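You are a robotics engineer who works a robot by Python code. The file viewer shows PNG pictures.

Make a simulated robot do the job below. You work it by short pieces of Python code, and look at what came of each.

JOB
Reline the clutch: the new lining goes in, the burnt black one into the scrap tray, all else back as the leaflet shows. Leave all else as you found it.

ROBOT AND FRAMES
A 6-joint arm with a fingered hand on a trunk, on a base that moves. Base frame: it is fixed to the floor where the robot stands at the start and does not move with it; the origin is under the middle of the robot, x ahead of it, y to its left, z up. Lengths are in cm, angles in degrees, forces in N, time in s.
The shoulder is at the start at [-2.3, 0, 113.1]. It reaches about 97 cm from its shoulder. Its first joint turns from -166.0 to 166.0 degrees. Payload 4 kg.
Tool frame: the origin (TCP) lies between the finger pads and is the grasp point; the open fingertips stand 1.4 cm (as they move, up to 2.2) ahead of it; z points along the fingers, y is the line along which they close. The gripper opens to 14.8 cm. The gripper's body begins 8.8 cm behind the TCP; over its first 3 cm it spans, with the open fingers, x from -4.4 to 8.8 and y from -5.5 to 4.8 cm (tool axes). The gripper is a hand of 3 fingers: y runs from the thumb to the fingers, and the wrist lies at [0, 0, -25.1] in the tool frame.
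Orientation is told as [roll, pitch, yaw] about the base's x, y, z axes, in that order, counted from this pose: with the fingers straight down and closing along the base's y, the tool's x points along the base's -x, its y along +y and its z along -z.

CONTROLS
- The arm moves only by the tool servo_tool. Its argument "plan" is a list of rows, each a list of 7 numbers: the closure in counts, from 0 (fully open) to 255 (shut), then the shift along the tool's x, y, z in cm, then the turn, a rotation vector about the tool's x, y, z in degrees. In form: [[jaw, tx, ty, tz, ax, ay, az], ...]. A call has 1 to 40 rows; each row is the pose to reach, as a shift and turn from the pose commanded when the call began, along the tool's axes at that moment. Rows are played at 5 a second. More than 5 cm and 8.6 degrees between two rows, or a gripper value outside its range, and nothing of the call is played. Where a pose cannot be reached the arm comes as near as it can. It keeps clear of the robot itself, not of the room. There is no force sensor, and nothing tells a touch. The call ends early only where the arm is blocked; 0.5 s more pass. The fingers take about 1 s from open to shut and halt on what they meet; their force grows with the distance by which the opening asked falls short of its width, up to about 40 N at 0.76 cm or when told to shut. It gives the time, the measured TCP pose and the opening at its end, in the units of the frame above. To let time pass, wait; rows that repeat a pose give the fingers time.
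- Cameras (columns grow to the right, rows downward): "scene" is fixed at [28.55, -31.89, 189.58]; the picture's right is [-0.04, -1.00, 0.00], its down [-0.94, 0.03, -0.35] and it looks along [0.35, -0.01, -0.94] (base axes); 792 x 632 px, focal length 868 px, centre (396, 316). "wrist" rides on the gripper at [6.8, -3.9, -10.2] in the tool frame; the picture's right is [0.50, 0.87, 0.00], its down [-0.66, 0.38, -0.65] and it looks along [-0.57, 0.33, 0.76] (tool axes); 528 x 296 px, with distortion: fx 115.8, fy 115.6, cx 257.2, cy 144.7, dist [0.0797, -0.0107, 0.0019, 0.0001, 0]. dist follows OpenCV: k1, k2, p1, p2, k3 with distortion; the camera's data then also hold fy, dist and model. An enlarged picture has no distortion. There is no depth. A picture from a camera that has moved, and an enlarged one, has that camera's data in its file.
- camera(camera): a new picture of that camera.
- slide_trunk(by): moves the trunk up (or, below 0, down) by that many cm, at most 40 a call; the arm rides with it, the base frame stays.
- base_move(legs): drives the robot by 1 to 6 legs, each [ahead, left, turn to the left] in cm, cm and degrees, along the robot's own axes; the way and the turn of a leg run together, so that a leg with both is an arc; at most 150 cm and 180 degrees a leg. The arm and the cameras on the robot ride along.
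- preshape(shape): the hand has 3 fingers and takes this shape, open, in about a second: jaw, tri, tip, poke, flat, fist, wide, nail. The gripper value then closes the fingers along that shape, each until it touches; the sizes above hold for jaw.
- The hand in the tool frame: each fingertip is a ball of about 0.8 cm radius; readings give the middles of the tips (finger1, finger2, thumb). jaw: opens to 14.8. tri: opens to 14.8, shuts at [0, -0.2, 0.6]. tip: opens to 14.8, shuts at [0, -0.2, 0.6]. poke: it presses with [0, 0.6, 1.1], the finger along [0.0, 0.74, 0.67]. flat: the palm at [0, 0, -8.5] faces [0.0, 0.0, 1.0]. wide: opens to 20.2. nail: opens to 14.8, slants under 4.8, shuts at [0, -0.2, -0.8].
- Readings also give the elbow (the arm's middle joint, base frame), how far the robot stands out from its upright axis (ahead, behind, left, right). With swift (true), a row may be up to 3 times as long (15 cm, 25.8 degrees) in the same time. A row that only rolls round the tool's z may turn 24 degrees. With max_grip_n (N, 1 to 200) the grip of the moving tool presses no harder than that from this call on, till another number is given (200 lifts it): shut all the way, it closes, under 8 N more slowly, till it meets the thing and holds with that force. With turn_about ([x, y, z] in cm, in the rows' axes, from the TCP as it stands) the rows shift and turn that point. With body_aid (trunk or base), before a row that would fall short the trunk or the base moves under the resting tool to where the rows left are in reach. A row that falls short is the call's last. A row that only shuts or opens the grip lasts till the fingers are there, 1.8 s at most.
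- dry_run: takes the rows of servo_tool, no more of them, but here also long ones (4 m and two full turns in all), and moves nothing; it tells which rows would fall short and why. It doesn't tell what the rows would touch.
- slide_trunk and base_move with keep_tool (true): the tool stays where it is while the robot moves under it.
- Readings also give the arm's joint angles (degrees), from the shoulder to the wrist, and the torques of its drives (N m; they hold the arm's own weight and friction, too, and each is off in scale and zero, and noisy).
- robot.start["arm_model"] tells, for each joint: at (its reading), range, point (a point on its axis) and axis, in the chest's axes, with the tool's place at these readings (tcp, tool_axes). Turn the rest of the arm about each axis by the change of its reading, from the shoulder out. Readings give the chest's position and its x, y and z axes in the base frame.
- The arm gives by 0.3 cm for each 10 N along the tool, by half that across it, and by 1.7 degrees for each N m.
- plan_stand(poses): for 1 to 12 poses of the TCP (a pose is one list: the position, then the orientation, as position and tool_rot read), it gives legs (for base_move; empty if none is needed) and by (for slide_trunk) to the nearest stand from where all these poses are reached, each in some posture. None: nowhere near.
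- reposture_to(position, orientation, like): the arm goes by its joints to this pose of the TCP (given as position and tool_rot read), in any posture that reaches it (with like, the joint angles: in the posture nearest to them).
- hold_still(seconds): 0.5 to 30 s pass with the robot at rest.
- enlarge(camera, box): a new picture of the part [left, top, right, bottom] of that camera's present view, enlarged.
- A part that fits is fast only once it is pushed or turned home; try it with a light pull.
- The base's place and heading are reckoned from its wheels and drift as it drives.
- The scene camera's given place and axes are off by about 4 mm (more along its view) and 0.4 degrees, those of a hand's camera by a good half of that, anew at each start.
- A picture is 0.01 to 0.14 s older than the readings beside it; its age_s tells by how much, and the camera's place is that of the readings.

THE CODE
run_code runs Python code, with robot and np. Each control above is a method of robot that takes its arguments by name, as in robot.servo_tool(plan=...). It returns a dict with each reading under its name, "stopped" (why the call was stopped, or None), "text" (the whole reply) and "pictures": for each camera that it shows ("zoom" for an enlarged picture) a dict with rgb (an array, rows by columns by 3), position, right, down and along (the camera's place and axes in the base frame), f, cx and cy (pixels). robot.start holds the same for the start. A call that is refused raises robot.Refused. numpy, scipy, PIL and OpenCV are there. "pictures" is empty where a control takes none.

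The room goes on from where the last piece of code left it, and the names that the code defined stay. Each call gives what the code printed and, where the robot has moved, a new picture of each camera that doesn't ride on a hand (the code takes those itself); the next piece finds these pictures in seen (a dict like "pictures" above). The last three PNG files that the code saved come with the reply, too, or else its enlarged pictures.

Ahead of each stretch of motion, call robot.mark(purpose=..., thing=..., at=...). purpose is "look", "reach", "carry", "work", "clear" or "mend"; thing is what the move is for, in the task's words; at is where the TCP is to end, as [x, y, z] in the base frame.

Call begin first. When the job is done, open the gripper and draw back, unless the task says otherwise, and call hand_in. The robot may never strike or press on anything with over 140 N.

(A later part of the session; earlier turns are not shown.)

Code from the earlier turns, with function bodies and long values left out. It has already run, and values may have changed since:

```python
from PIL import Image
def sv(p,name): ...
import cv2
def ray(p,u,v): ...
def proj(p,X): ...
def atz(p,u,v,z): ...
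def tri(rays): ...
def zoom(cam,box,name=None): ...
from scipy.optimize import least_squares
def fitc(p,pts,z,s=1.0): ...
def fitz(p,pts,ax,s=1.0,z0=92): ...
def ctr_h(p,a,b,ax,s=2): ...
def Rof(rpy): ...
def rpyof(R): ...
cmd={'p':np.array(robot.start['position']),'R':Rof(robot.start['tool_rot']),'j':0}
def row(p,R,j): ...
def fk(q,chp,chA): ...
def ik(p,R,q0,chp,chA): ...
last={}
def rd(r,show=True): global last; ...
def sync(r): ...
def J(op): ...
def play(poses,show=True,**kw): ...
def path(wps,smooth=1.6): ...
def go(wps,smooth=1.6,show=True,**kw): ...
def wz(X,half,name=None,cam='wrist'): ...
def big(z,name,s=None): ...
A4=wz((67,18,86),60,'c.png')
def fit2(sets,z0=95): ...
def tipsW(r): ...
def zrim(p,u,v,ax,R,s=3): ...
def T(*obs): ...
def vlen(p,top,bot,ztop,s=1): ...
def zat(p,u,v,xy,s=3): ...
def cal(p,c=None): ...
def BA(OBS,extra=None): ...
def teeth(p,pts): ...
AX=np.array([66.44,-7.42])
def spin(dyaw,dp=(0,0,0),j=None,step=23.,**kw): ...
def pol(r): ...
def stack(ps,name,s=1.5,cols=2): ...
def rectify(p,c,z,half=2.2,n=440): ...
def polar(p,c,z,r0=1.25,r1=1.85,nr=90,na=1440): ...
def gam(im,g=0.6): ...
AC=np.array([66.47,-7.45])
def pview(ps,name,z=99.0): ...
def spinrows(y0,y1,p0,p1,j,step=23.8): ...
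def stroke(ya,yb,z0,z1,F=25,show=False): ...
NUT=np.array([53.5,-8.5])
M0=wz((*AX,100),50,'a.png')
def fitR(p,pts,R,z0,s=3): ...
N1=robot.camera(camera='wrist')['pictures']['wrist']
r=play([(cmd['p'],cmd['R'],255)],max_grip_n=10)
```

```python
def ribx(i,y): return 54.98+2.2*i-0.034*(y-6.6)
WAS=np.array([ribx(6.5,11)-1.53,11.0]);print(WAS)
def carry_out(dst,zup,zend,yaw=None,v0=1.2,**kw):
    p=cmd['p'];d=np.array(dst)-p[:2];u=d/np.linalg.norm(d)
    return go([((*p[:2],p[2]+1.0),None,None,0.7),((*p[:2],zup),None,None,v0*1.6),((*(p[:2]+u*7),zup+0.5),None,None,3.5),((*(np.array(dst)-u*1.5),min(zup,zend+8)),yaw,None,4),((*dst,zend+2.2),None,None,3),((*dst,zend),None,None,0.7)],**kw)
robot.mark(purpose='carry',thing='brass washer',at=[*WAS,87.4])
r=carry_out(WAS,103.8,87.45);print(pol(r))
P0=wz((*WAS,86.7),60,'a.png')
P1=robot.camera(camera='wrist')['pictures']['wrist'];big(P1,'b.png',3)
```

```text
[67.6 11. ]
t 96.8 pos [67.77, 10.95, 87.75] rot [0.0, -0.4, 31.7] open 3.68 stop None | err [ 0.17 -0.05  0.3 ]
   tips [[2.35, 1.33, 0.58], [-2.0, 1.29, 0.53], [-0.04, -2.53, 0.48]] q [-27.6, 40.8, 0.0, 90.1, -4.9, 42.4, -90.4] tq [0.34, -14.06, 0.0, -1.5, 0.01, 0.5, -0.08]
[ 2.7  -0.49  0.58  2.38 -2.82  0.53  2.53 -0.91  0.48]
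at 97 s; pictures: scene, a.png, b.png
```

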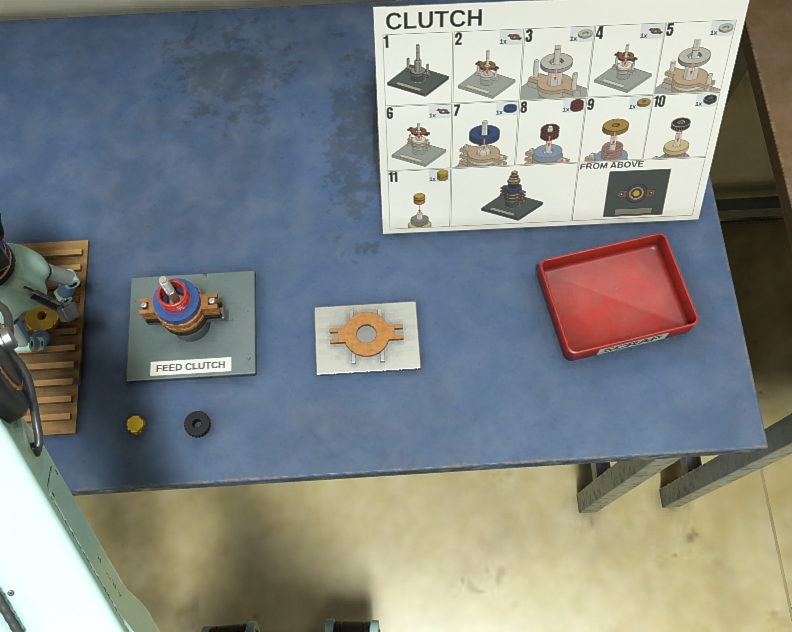

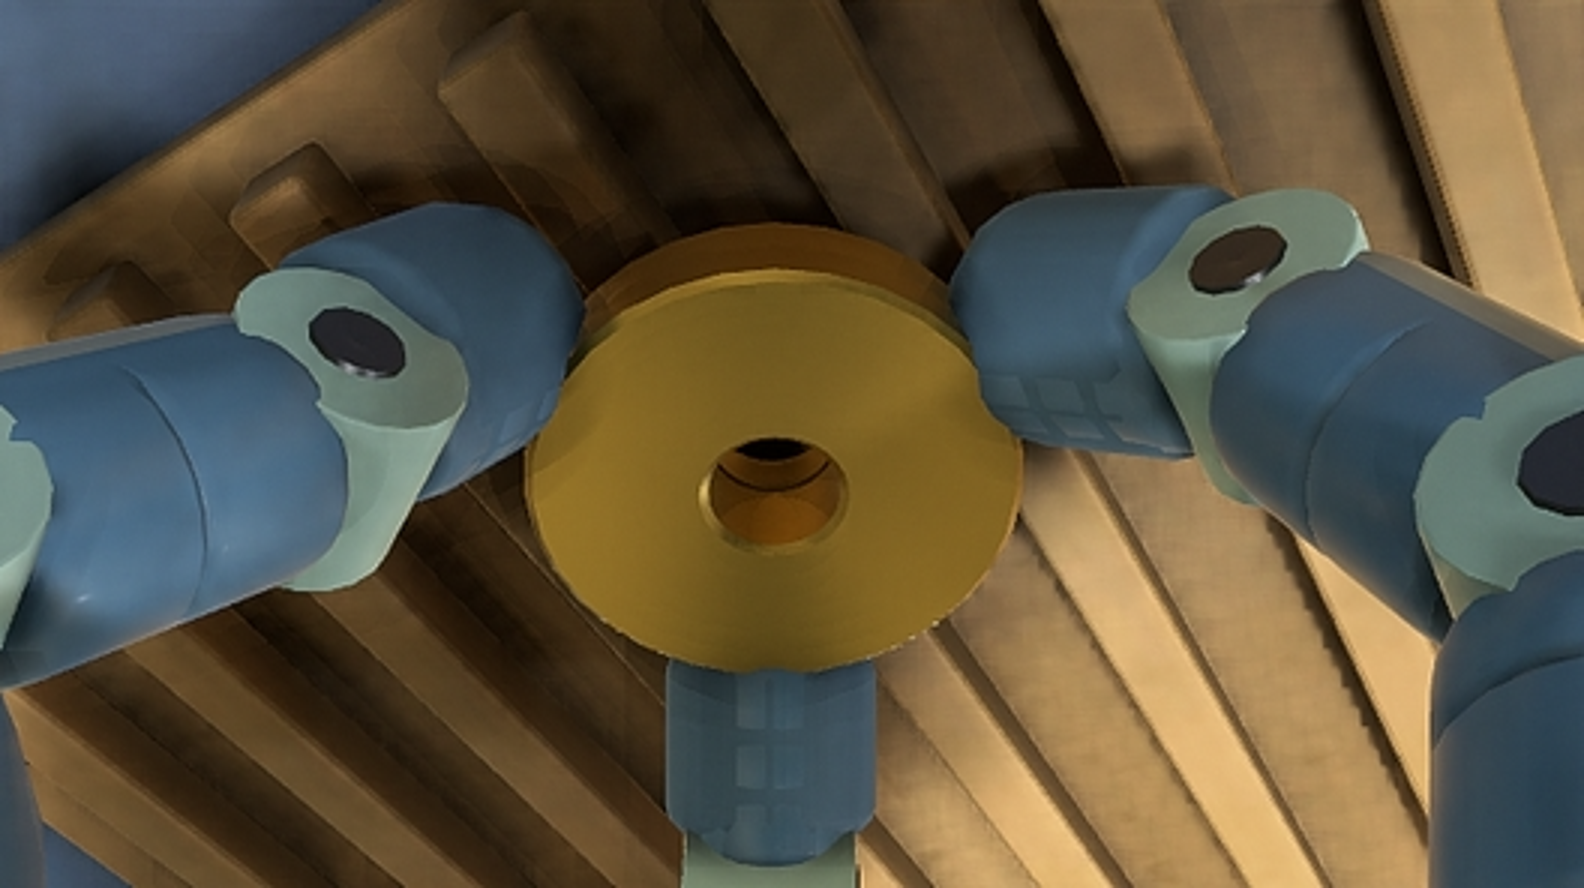

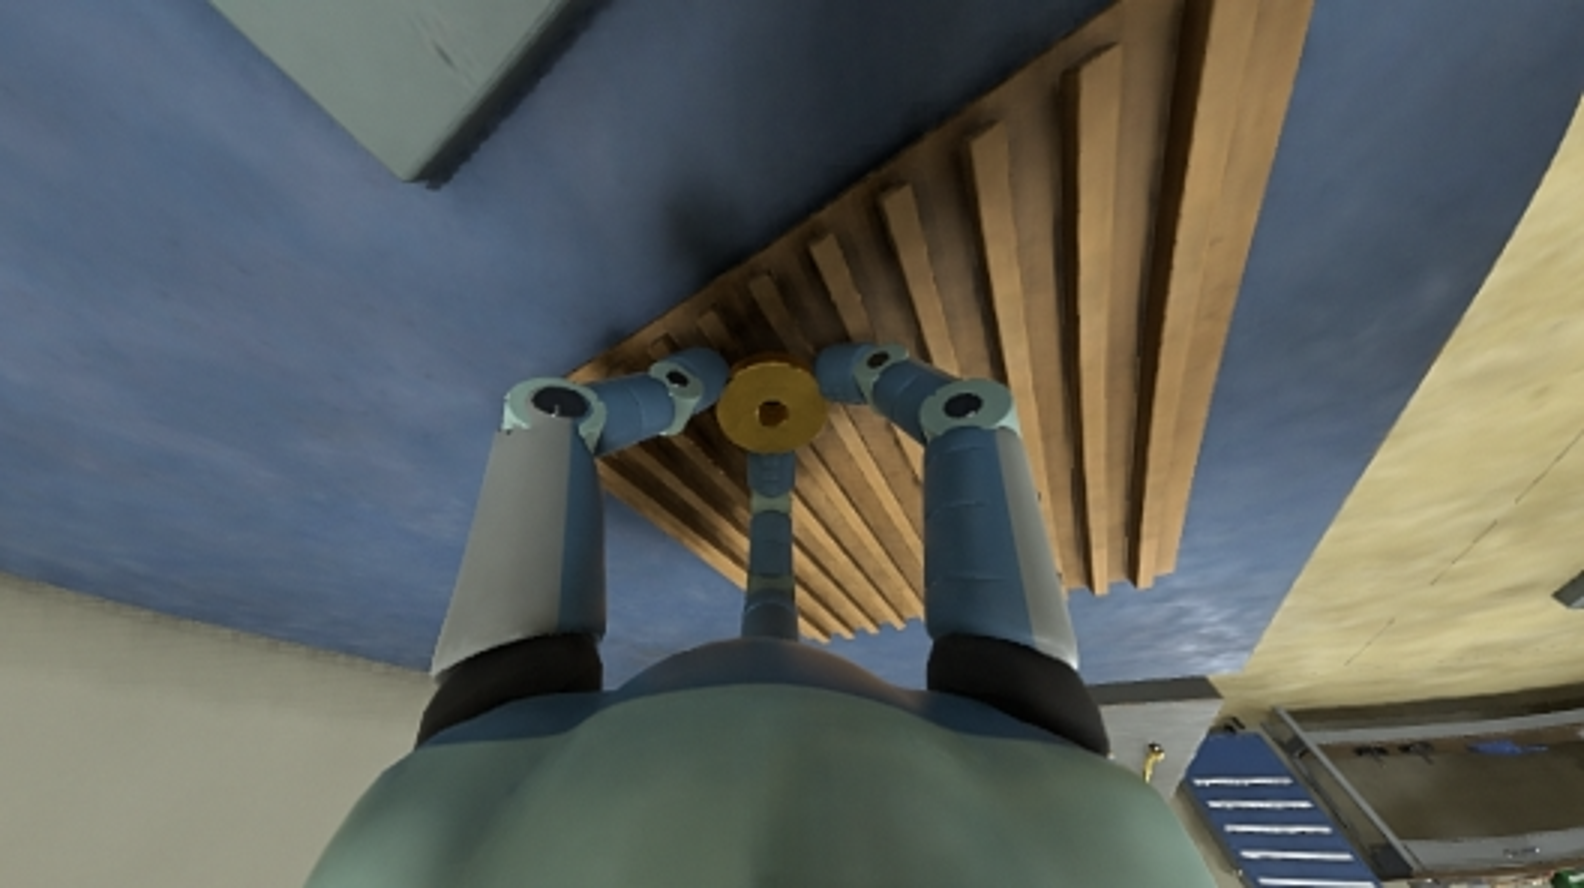

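```python
def rview(p,c,z,half,name=None,n=900,grid=1.0,marks=(),g=0.8):
    im=np.ascontiguousarray(gam(rectify(p,c,z,half,n),g))
    px=lambda x,y:(int(round((c[1]+half-y)/(2*half)*(n-1))),int(round((c[0]+half-x)/(2*half)*(n-1))))
    for x in np.arange(np.ceil((c[0]-half)/grid),(c[0]+half)/grid)*grid:
        for y in np.arange(np.ceil((c[1]-half)/grid),(c[1]+half)/grid)*grid: cv2.circle(im,px(x,y),1,(255,0,0),-1)
        cv2.putText(im,'%g'%x,(2,px(x,0)[1]+4),0,0.45,(255,255,255),1)
    for y in np.arange(np.ceil((c[1]-half)/grid),(c[1]+half)/grid)*grid: cv2.putText(im,'%g'%y,(px(0,y)[0]-8,12),0,0.45,(255,255,255),1)
    for m in marks: cv2.polylines(im,[np.array([px(*q[:2]) for q in m],np.int32)],False,(0,255,0),1,cv2.LINE_AA)
    if name: Image.fromarray(im).save(name)
    return im
def circ(c,R): 
    a=np.linspace(0,2*np.pi,73);return np.c_[c[0]+R*np.cos(a),c[1]+R*np.sin(a)]
P2=wz((*WAS,86.7),130)
rview(P2,WAS,86.1,8,'a.png',marks=[[(ribx(i,y)+s,y) for y in (5,20)] for i in range(11) for s in(-.36,.36)])
P3=wz((*WAS,86.7),22,'b.png')
P4=wz((*WAS,86.7),30,'c.png','scene')
print(fitR(P0,[(526,480),(560,380),(650,300),(775,272),(900,298),(985,378),(1022,470),(975,595),(880,655),(660,650),(570,590)],2.1,87.3))
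```

```text
(array([67.64, 10.82, 87.4 ]), np.float64(0.05093427618726398))
at 97 s; pictures: a.png, b.png, c.png
```

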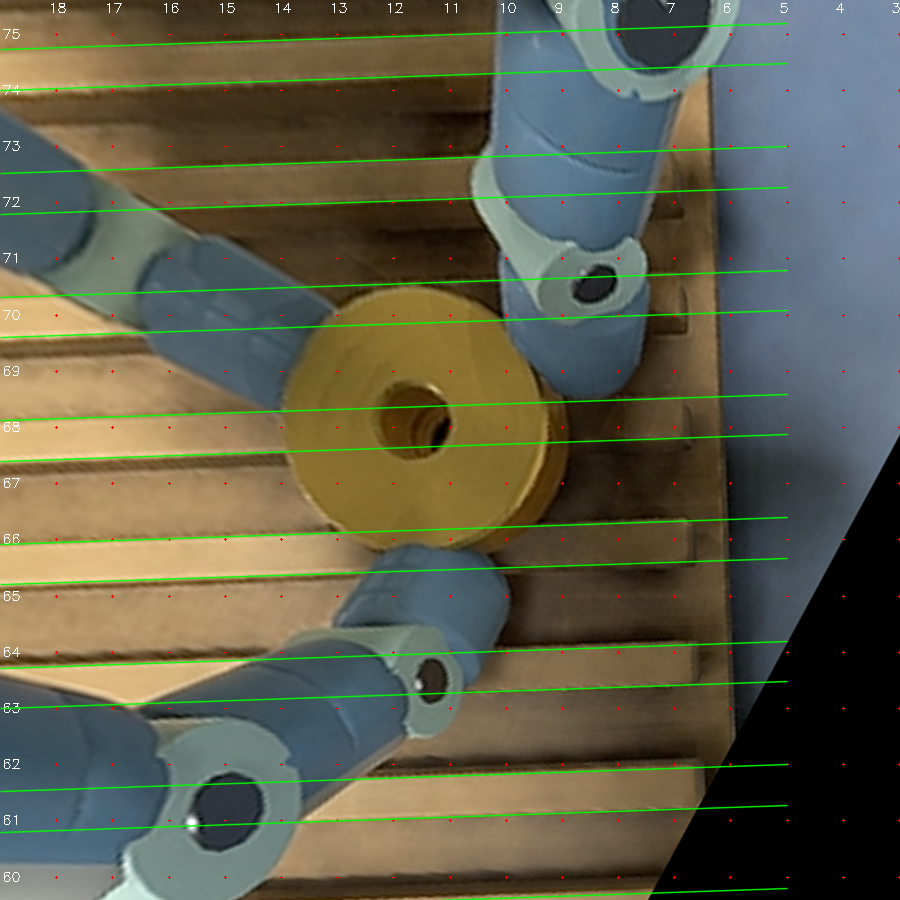

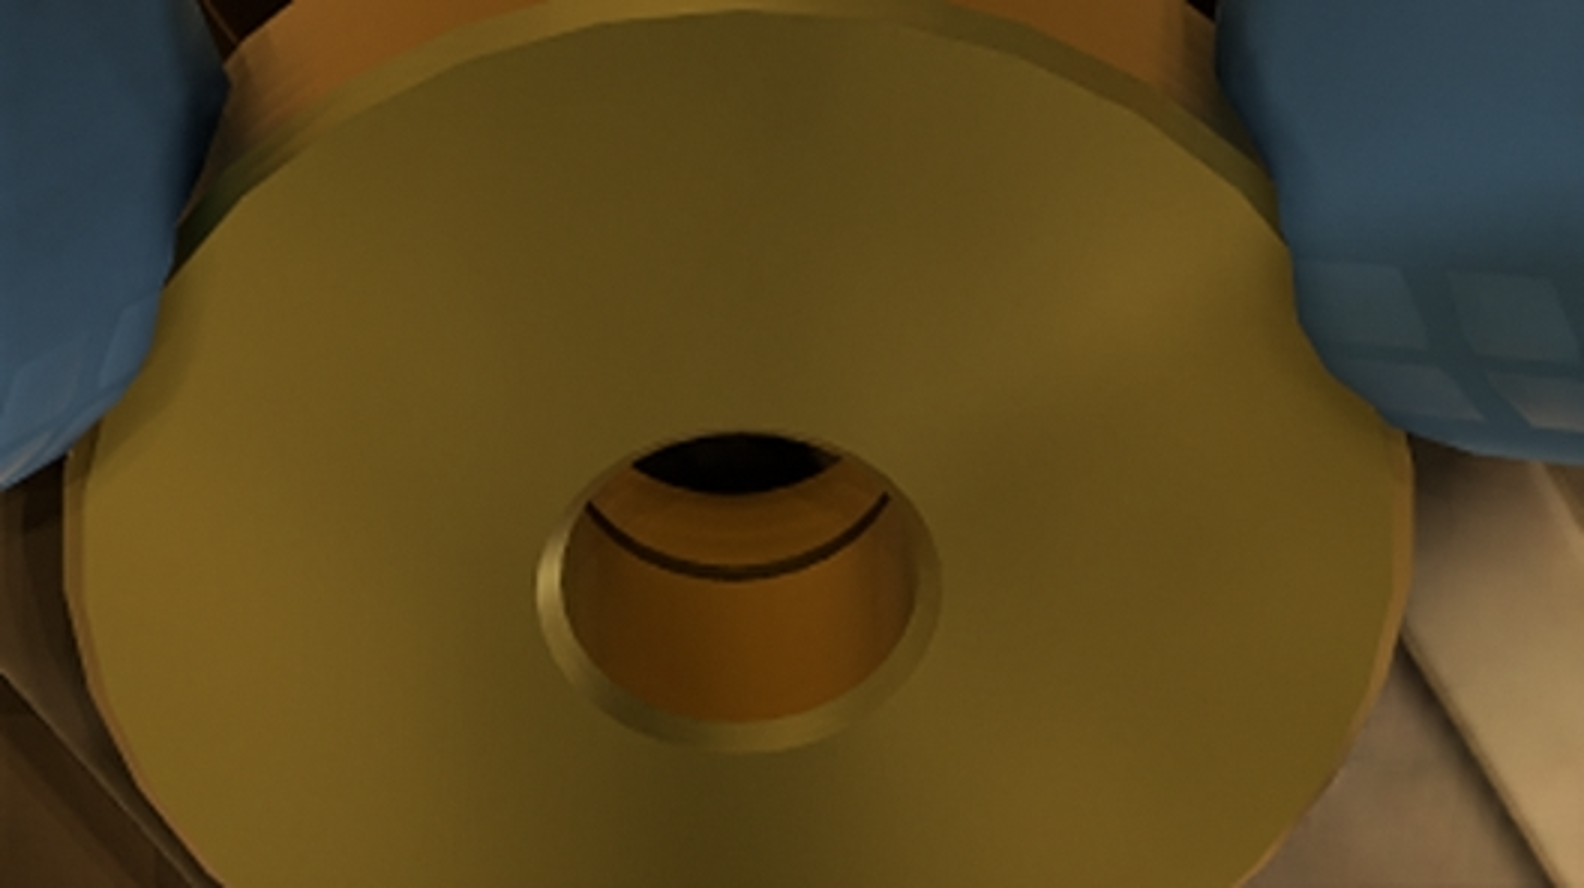

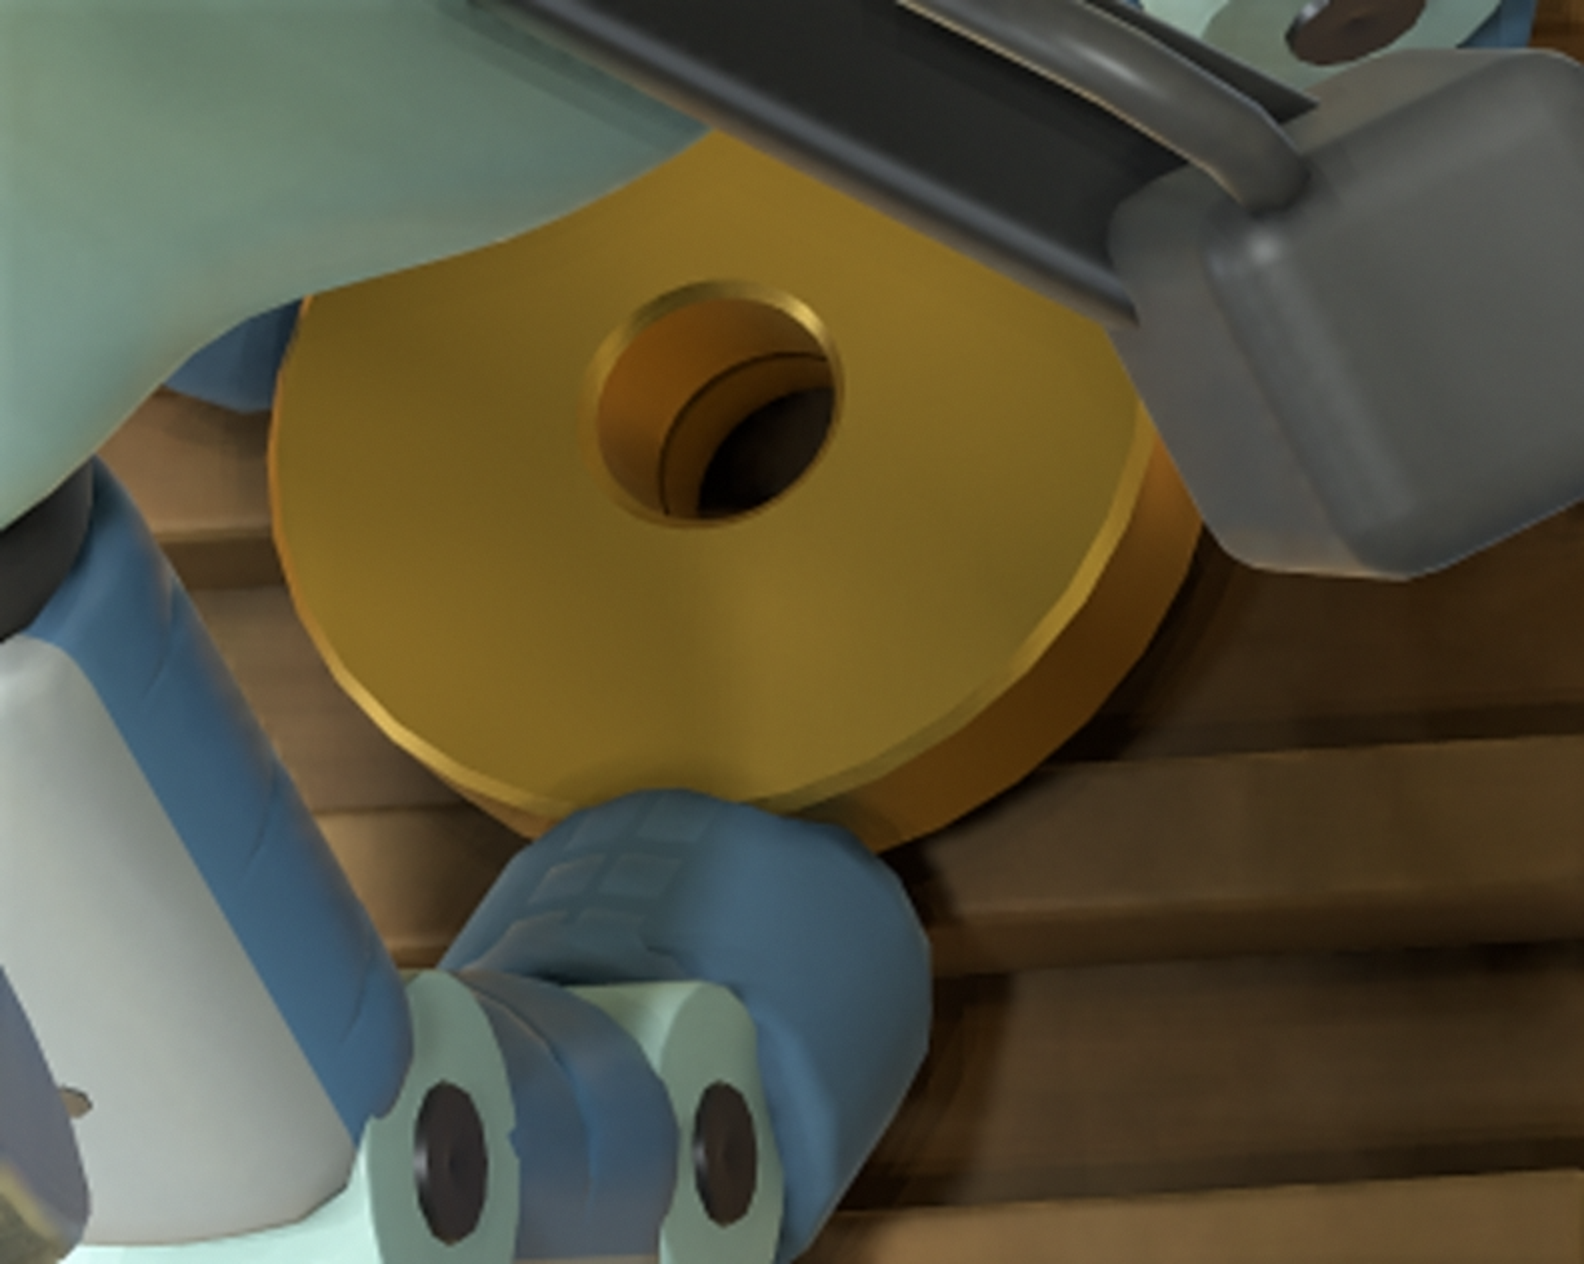

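```python
WAS=np.array([ribx(5.5,11)-0.02,11.0])
robot.mark(purpose='mend',thing='brass washer',at=[*WAS,87.8])
r=go([((*cmd['p'][:2],88.15),None,None,0.7),((*WAS,88.15),None,None,0.7),((*WAS,87.82),None,None,0.4)],smooth=0.8)
WASpose=dict(last)
robot.mark(purpose='clear',thing='brass washer',at=[*WAS,92])
r=play([(cmd['p'],cmd['R'],J(5.2))])
P5=wz((*WAS,86.7),60,'a.png')
P6=wz((*AX,95.5),25,'b.png','scene')
```

```text
t 98.0 pos [66.96, 11.14, 87.86] rot [0.1, 0.0, 31.7] open 3.67 stop None | err [0.05 0.14 0.04]
   tips [[2.18, 1.32, 0.63], [-2.11, 1.29, 0.51], [-0.04, -2.53, 0.48]] q [-28.0, 39.9, 0.0, 91.8, -5.2, 42.0, -89.9] tq [-1.13, -18.78, 0.38, -4.91, 0.18, 0.13, -0.07]
t 99.3 pos [66.92, 11.14, 87.88] rot [0.1, 0.1, 31.7] open 5.53 stop None | err [0.01 0.14 0.06]
   tips [[3.01, 1.75, 0.52], [-2.96, 1.75, 0.47], [-0.02, -3.51, 0.58]] q [-28.0, 39.9, 0.0, 91.7, -5.1, 42.1, -90.0] tq [-0.25, -18.43, -0.16, -4.36, 0.0, 0.17, -0.07]
at 99 s; pictures: scene, a.png, b.png
```

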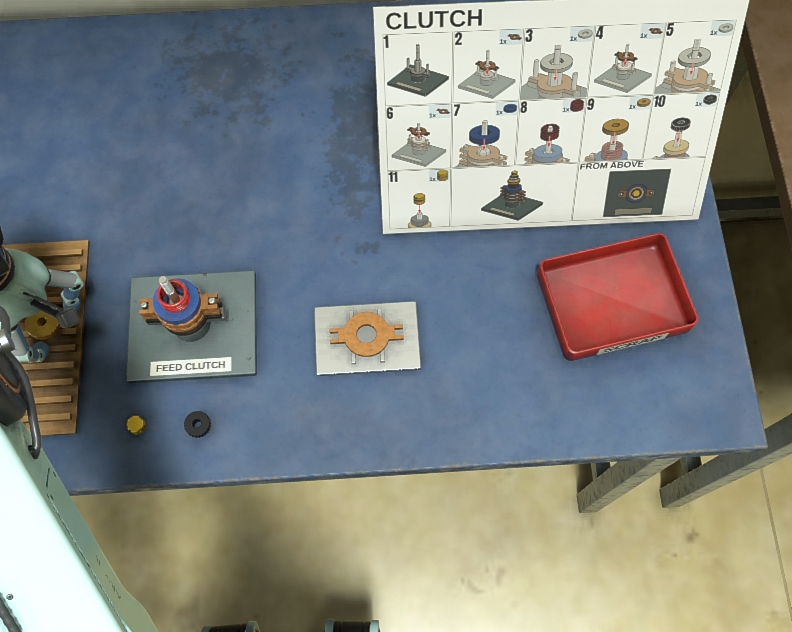

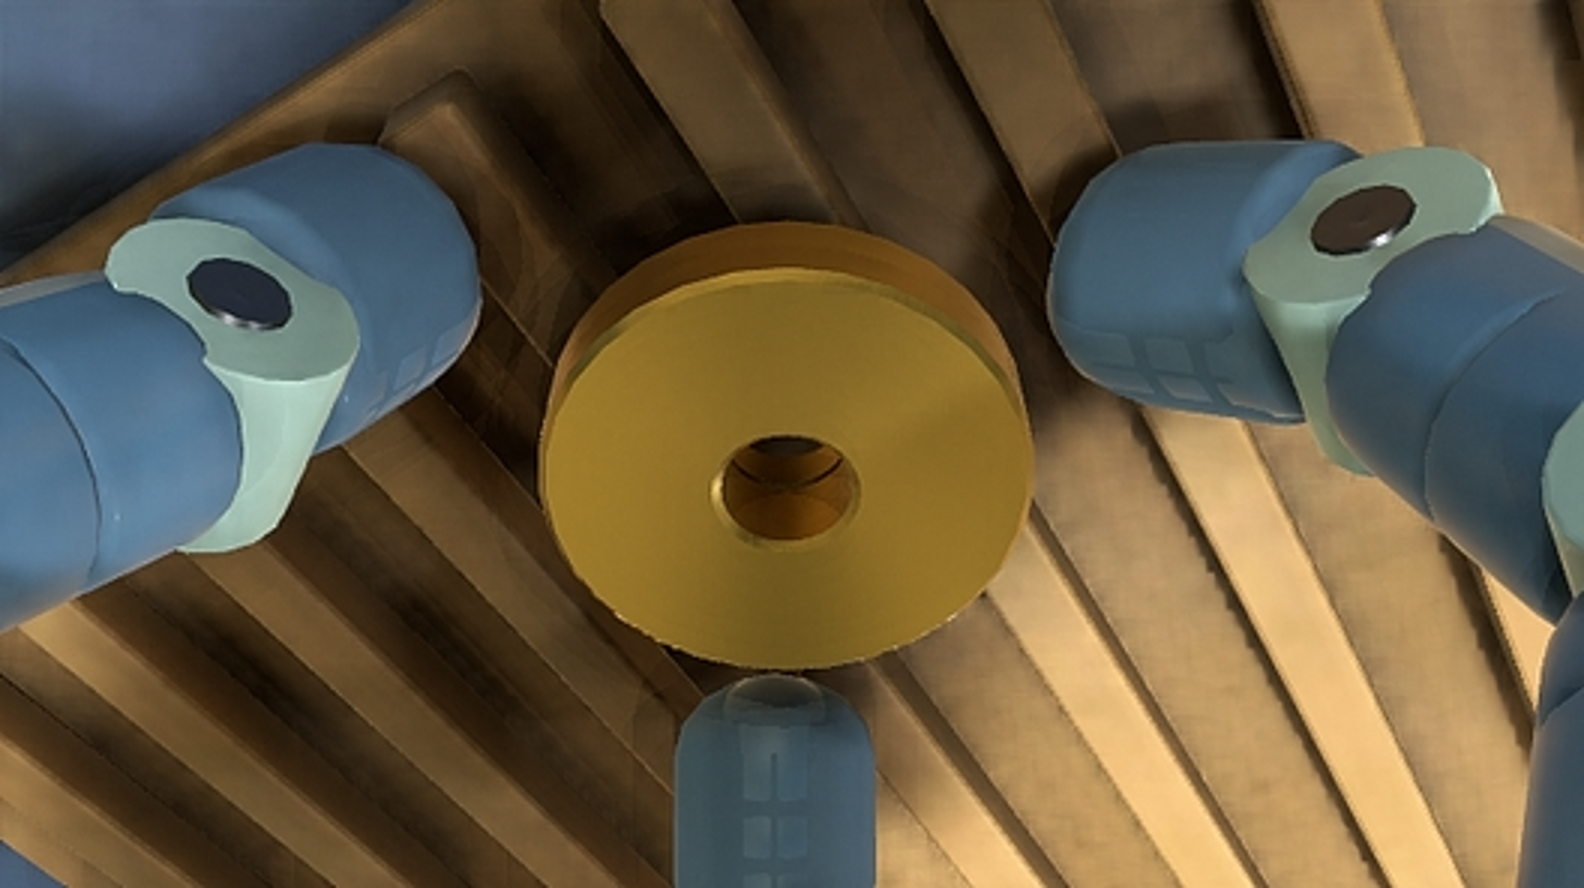

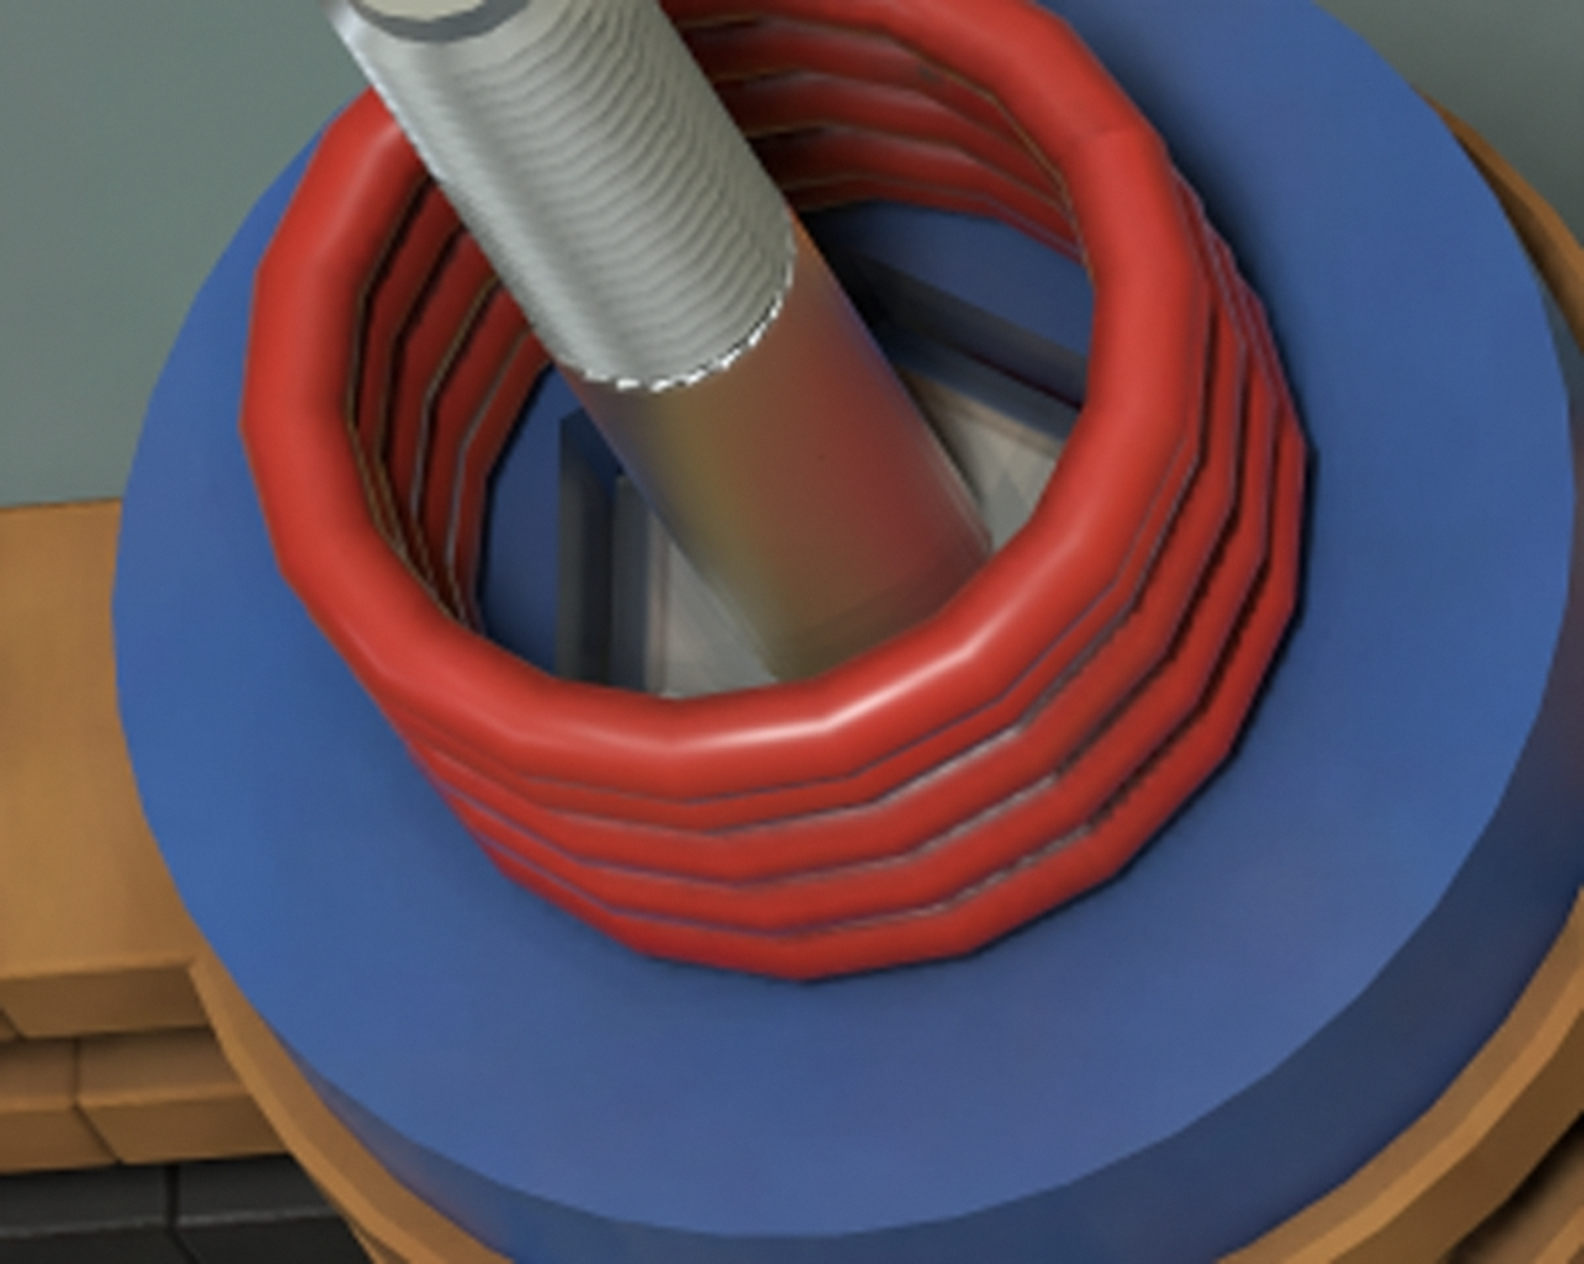

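```python
print(atz(cal(A4),1243/3,620/3,86.1),atz(cal(A4),760/3,747/3,86.1))
AX=np.array([66.48,-7.45])
def reach_in(zend,op,yaw=None,zup=103.2,**kw):
    p=cmd['p'];d=AX-p[:2];u=d/np.linalg.norm(d)
    return go([((*p[:2],p[2]+3),None,None,2.2),((*(p[:2]+u*2),p[2]+9),None,None,4),((*(AX-u*8),zup+0.3),yaw,J(op),4),((*AX,zup+0.6),None,None,3.5),((*AX,zend+2.5),None,None,2.8),((*AX,zend),None,None,1.2)],**kw)
robot.mark(purpose='reach',thing='spring',at=[*AX,96.35])
r=reach_in(96.42,4.9)
Q0=wz((*AX,95.5),60,'a.png')
r=play([(cmd['p'],cmd['R'],255)],max_grip_n=8);print(pol(r),tipsW(r).mean(0))
Q1=wz((*AX,95.5),60,'b.png')
```

```text
[56.1 35.7 86.1] [75.95 36.54 86.1 ]
t 102.6 pos [66.56, -7.4, 96.45] rot [0.1, 0.1, 31.7] open 4.89 stop None | err [0.08 0.05 0.03]
   tips [[2.91, 1.67, 0.59], [-2.91, 1.59, 0.64], [0.02, -3.29, 0.6]] q [-9.2, 23.4, 0.0, 104.8, -1.8, 44.8, -111.2] tq [-0.29, -17.7, 0.32, -5.53, 0.06, -0.08, 0.0]
t 104.1 pos [66.55, -7.4, 96.45] rot [0.1, 0.1, 31.7] open 2.99 stop None | err [0.07 0.05 0.03]
   tips [[2.01, 1.03, 0.63], [-2.09, 1.06, 0.58], [0.03, -2.29, 0.6]] q [-9.2, 23.3, 0.0, 104.8, -1.8, 44.8, -111.2] tq [0.19, -17.44, 0.24, -6.22, 0.06, 0.12, -0.07]
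[ 2.26 -2.87  0.63  2.34  3.11  0.58  2.29  0.75  0.6 ] [66.6  -7.45 95.85]
at 104 s; pictures: scene, a.png, b.png
```

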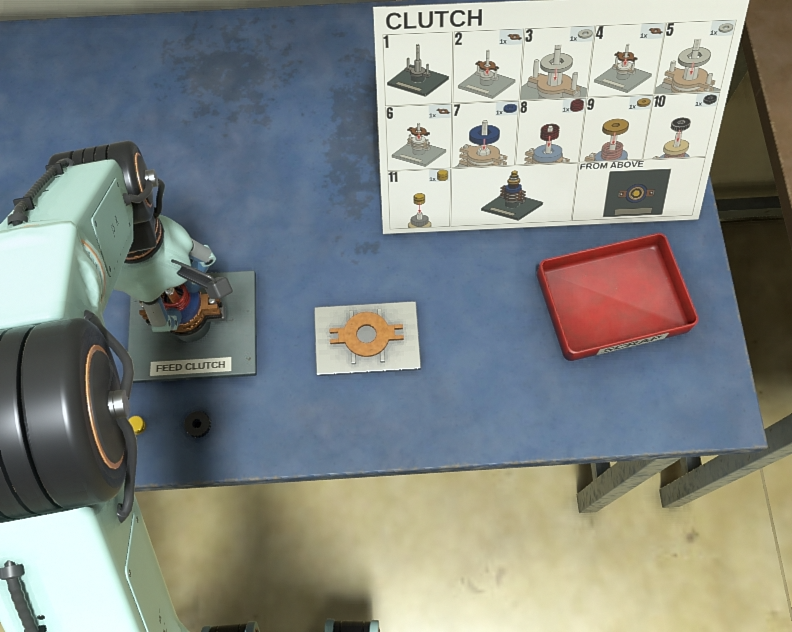

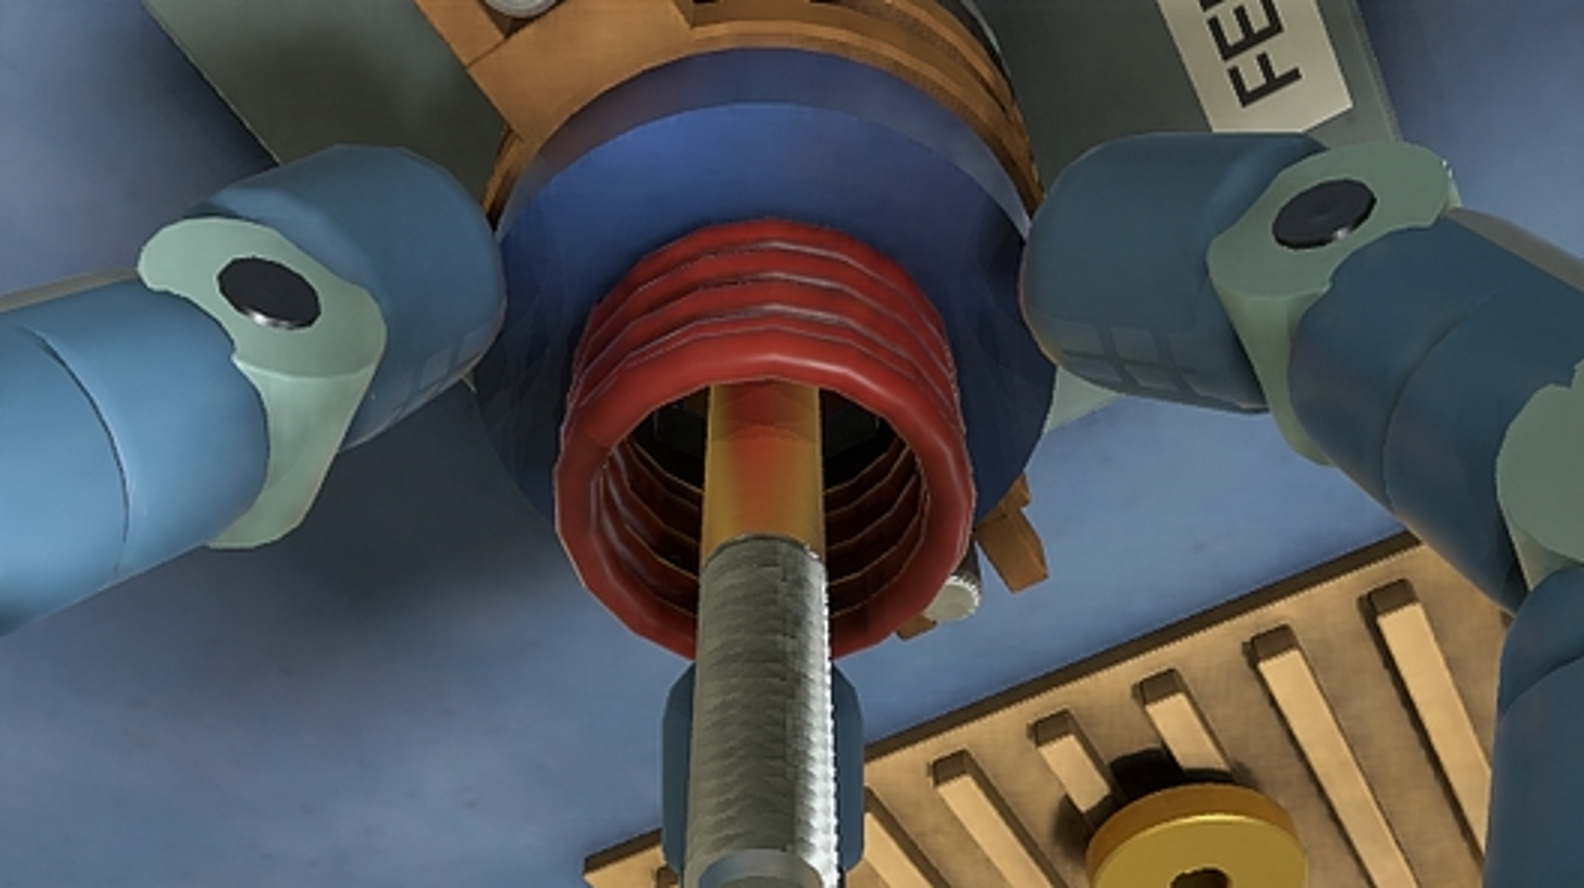

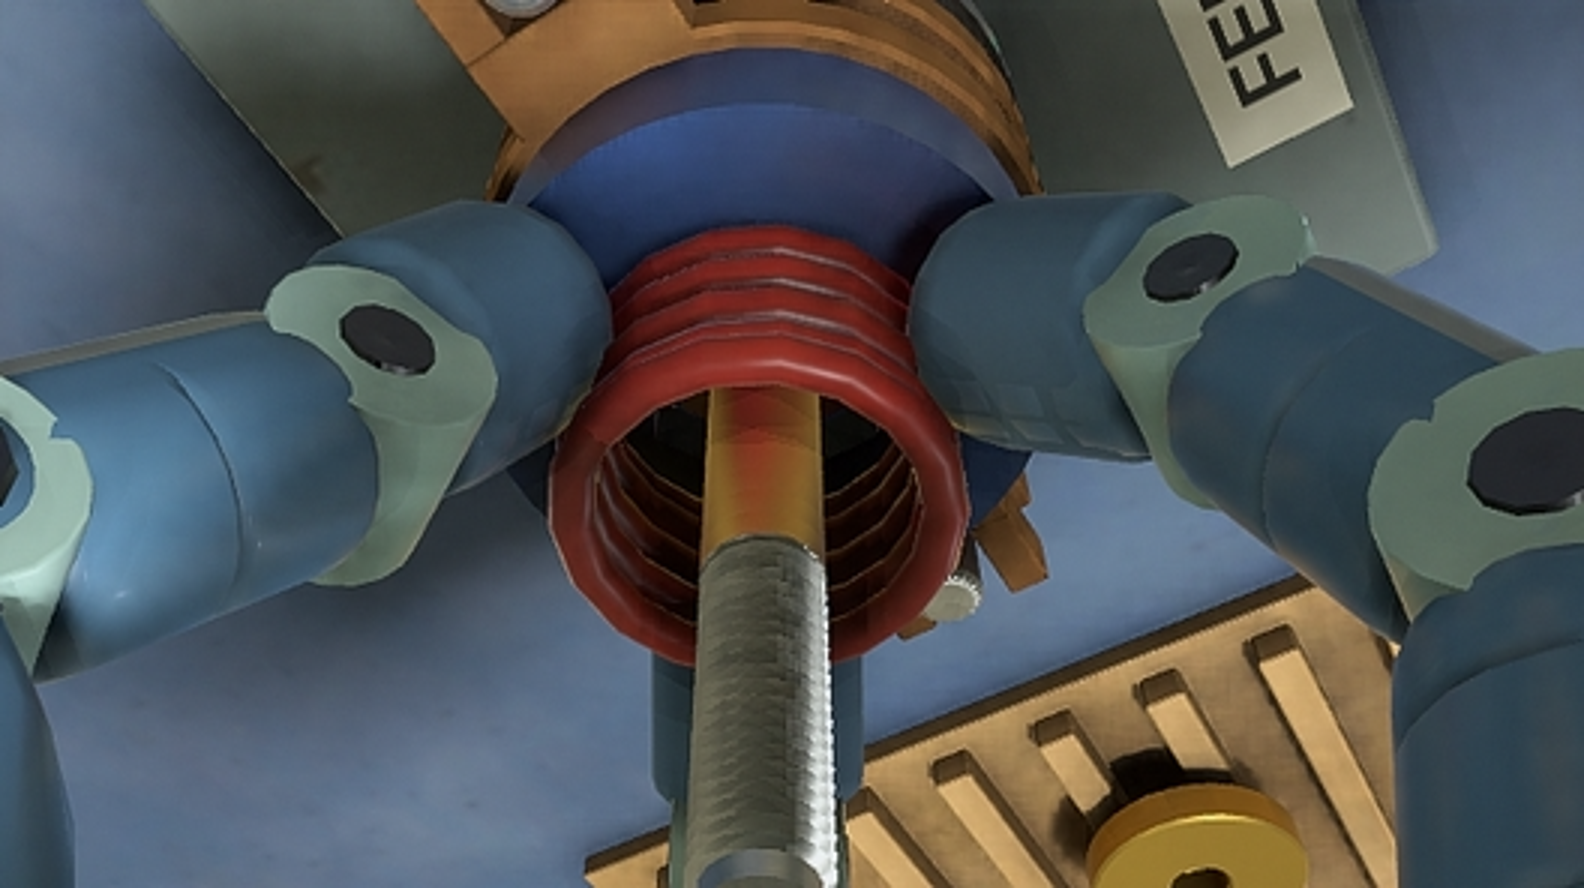

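```python
SPR=np.array([ribx(8.5,11.5),11.5]);print(SPR)
robot.mark(purpose='carry',thing='spring',at=[*SPR,88.2])
r=carry_out(SPR,104.0,88.2,v0=1.6);print(pol(r))
SPRpose=dict(last)
Q2=wz((*SPR,87),60,'a.png')
Q3=wz((*AX,94.4),25,'b.png','scene')
```

```text
[73.51 11.5 ]
t 107.9 pos [73.54, 11.53, 88.14] rot [0.1, 0.2, 31.8] open 2.99 stop None | err [ 0.03  0.03 -0.06]
   tips [[2.01, 1.03, 0.63], [-1.96, 1.12, 0.59], [0.03, -2.29, 0.6]] q [-25.6, 47.5, 0.0, 75.0, -4.1, 51.2, -93.6] tq [-0.65, -23.79, 0.09, -5.82, -0.01, 0.08, 0.02]
[ 2.26 -2.87  0.63  2.26  0.26  0.59  2.29  0.75  0.6 ]
at 108 s; pictures: scene, a.png, b.png
```

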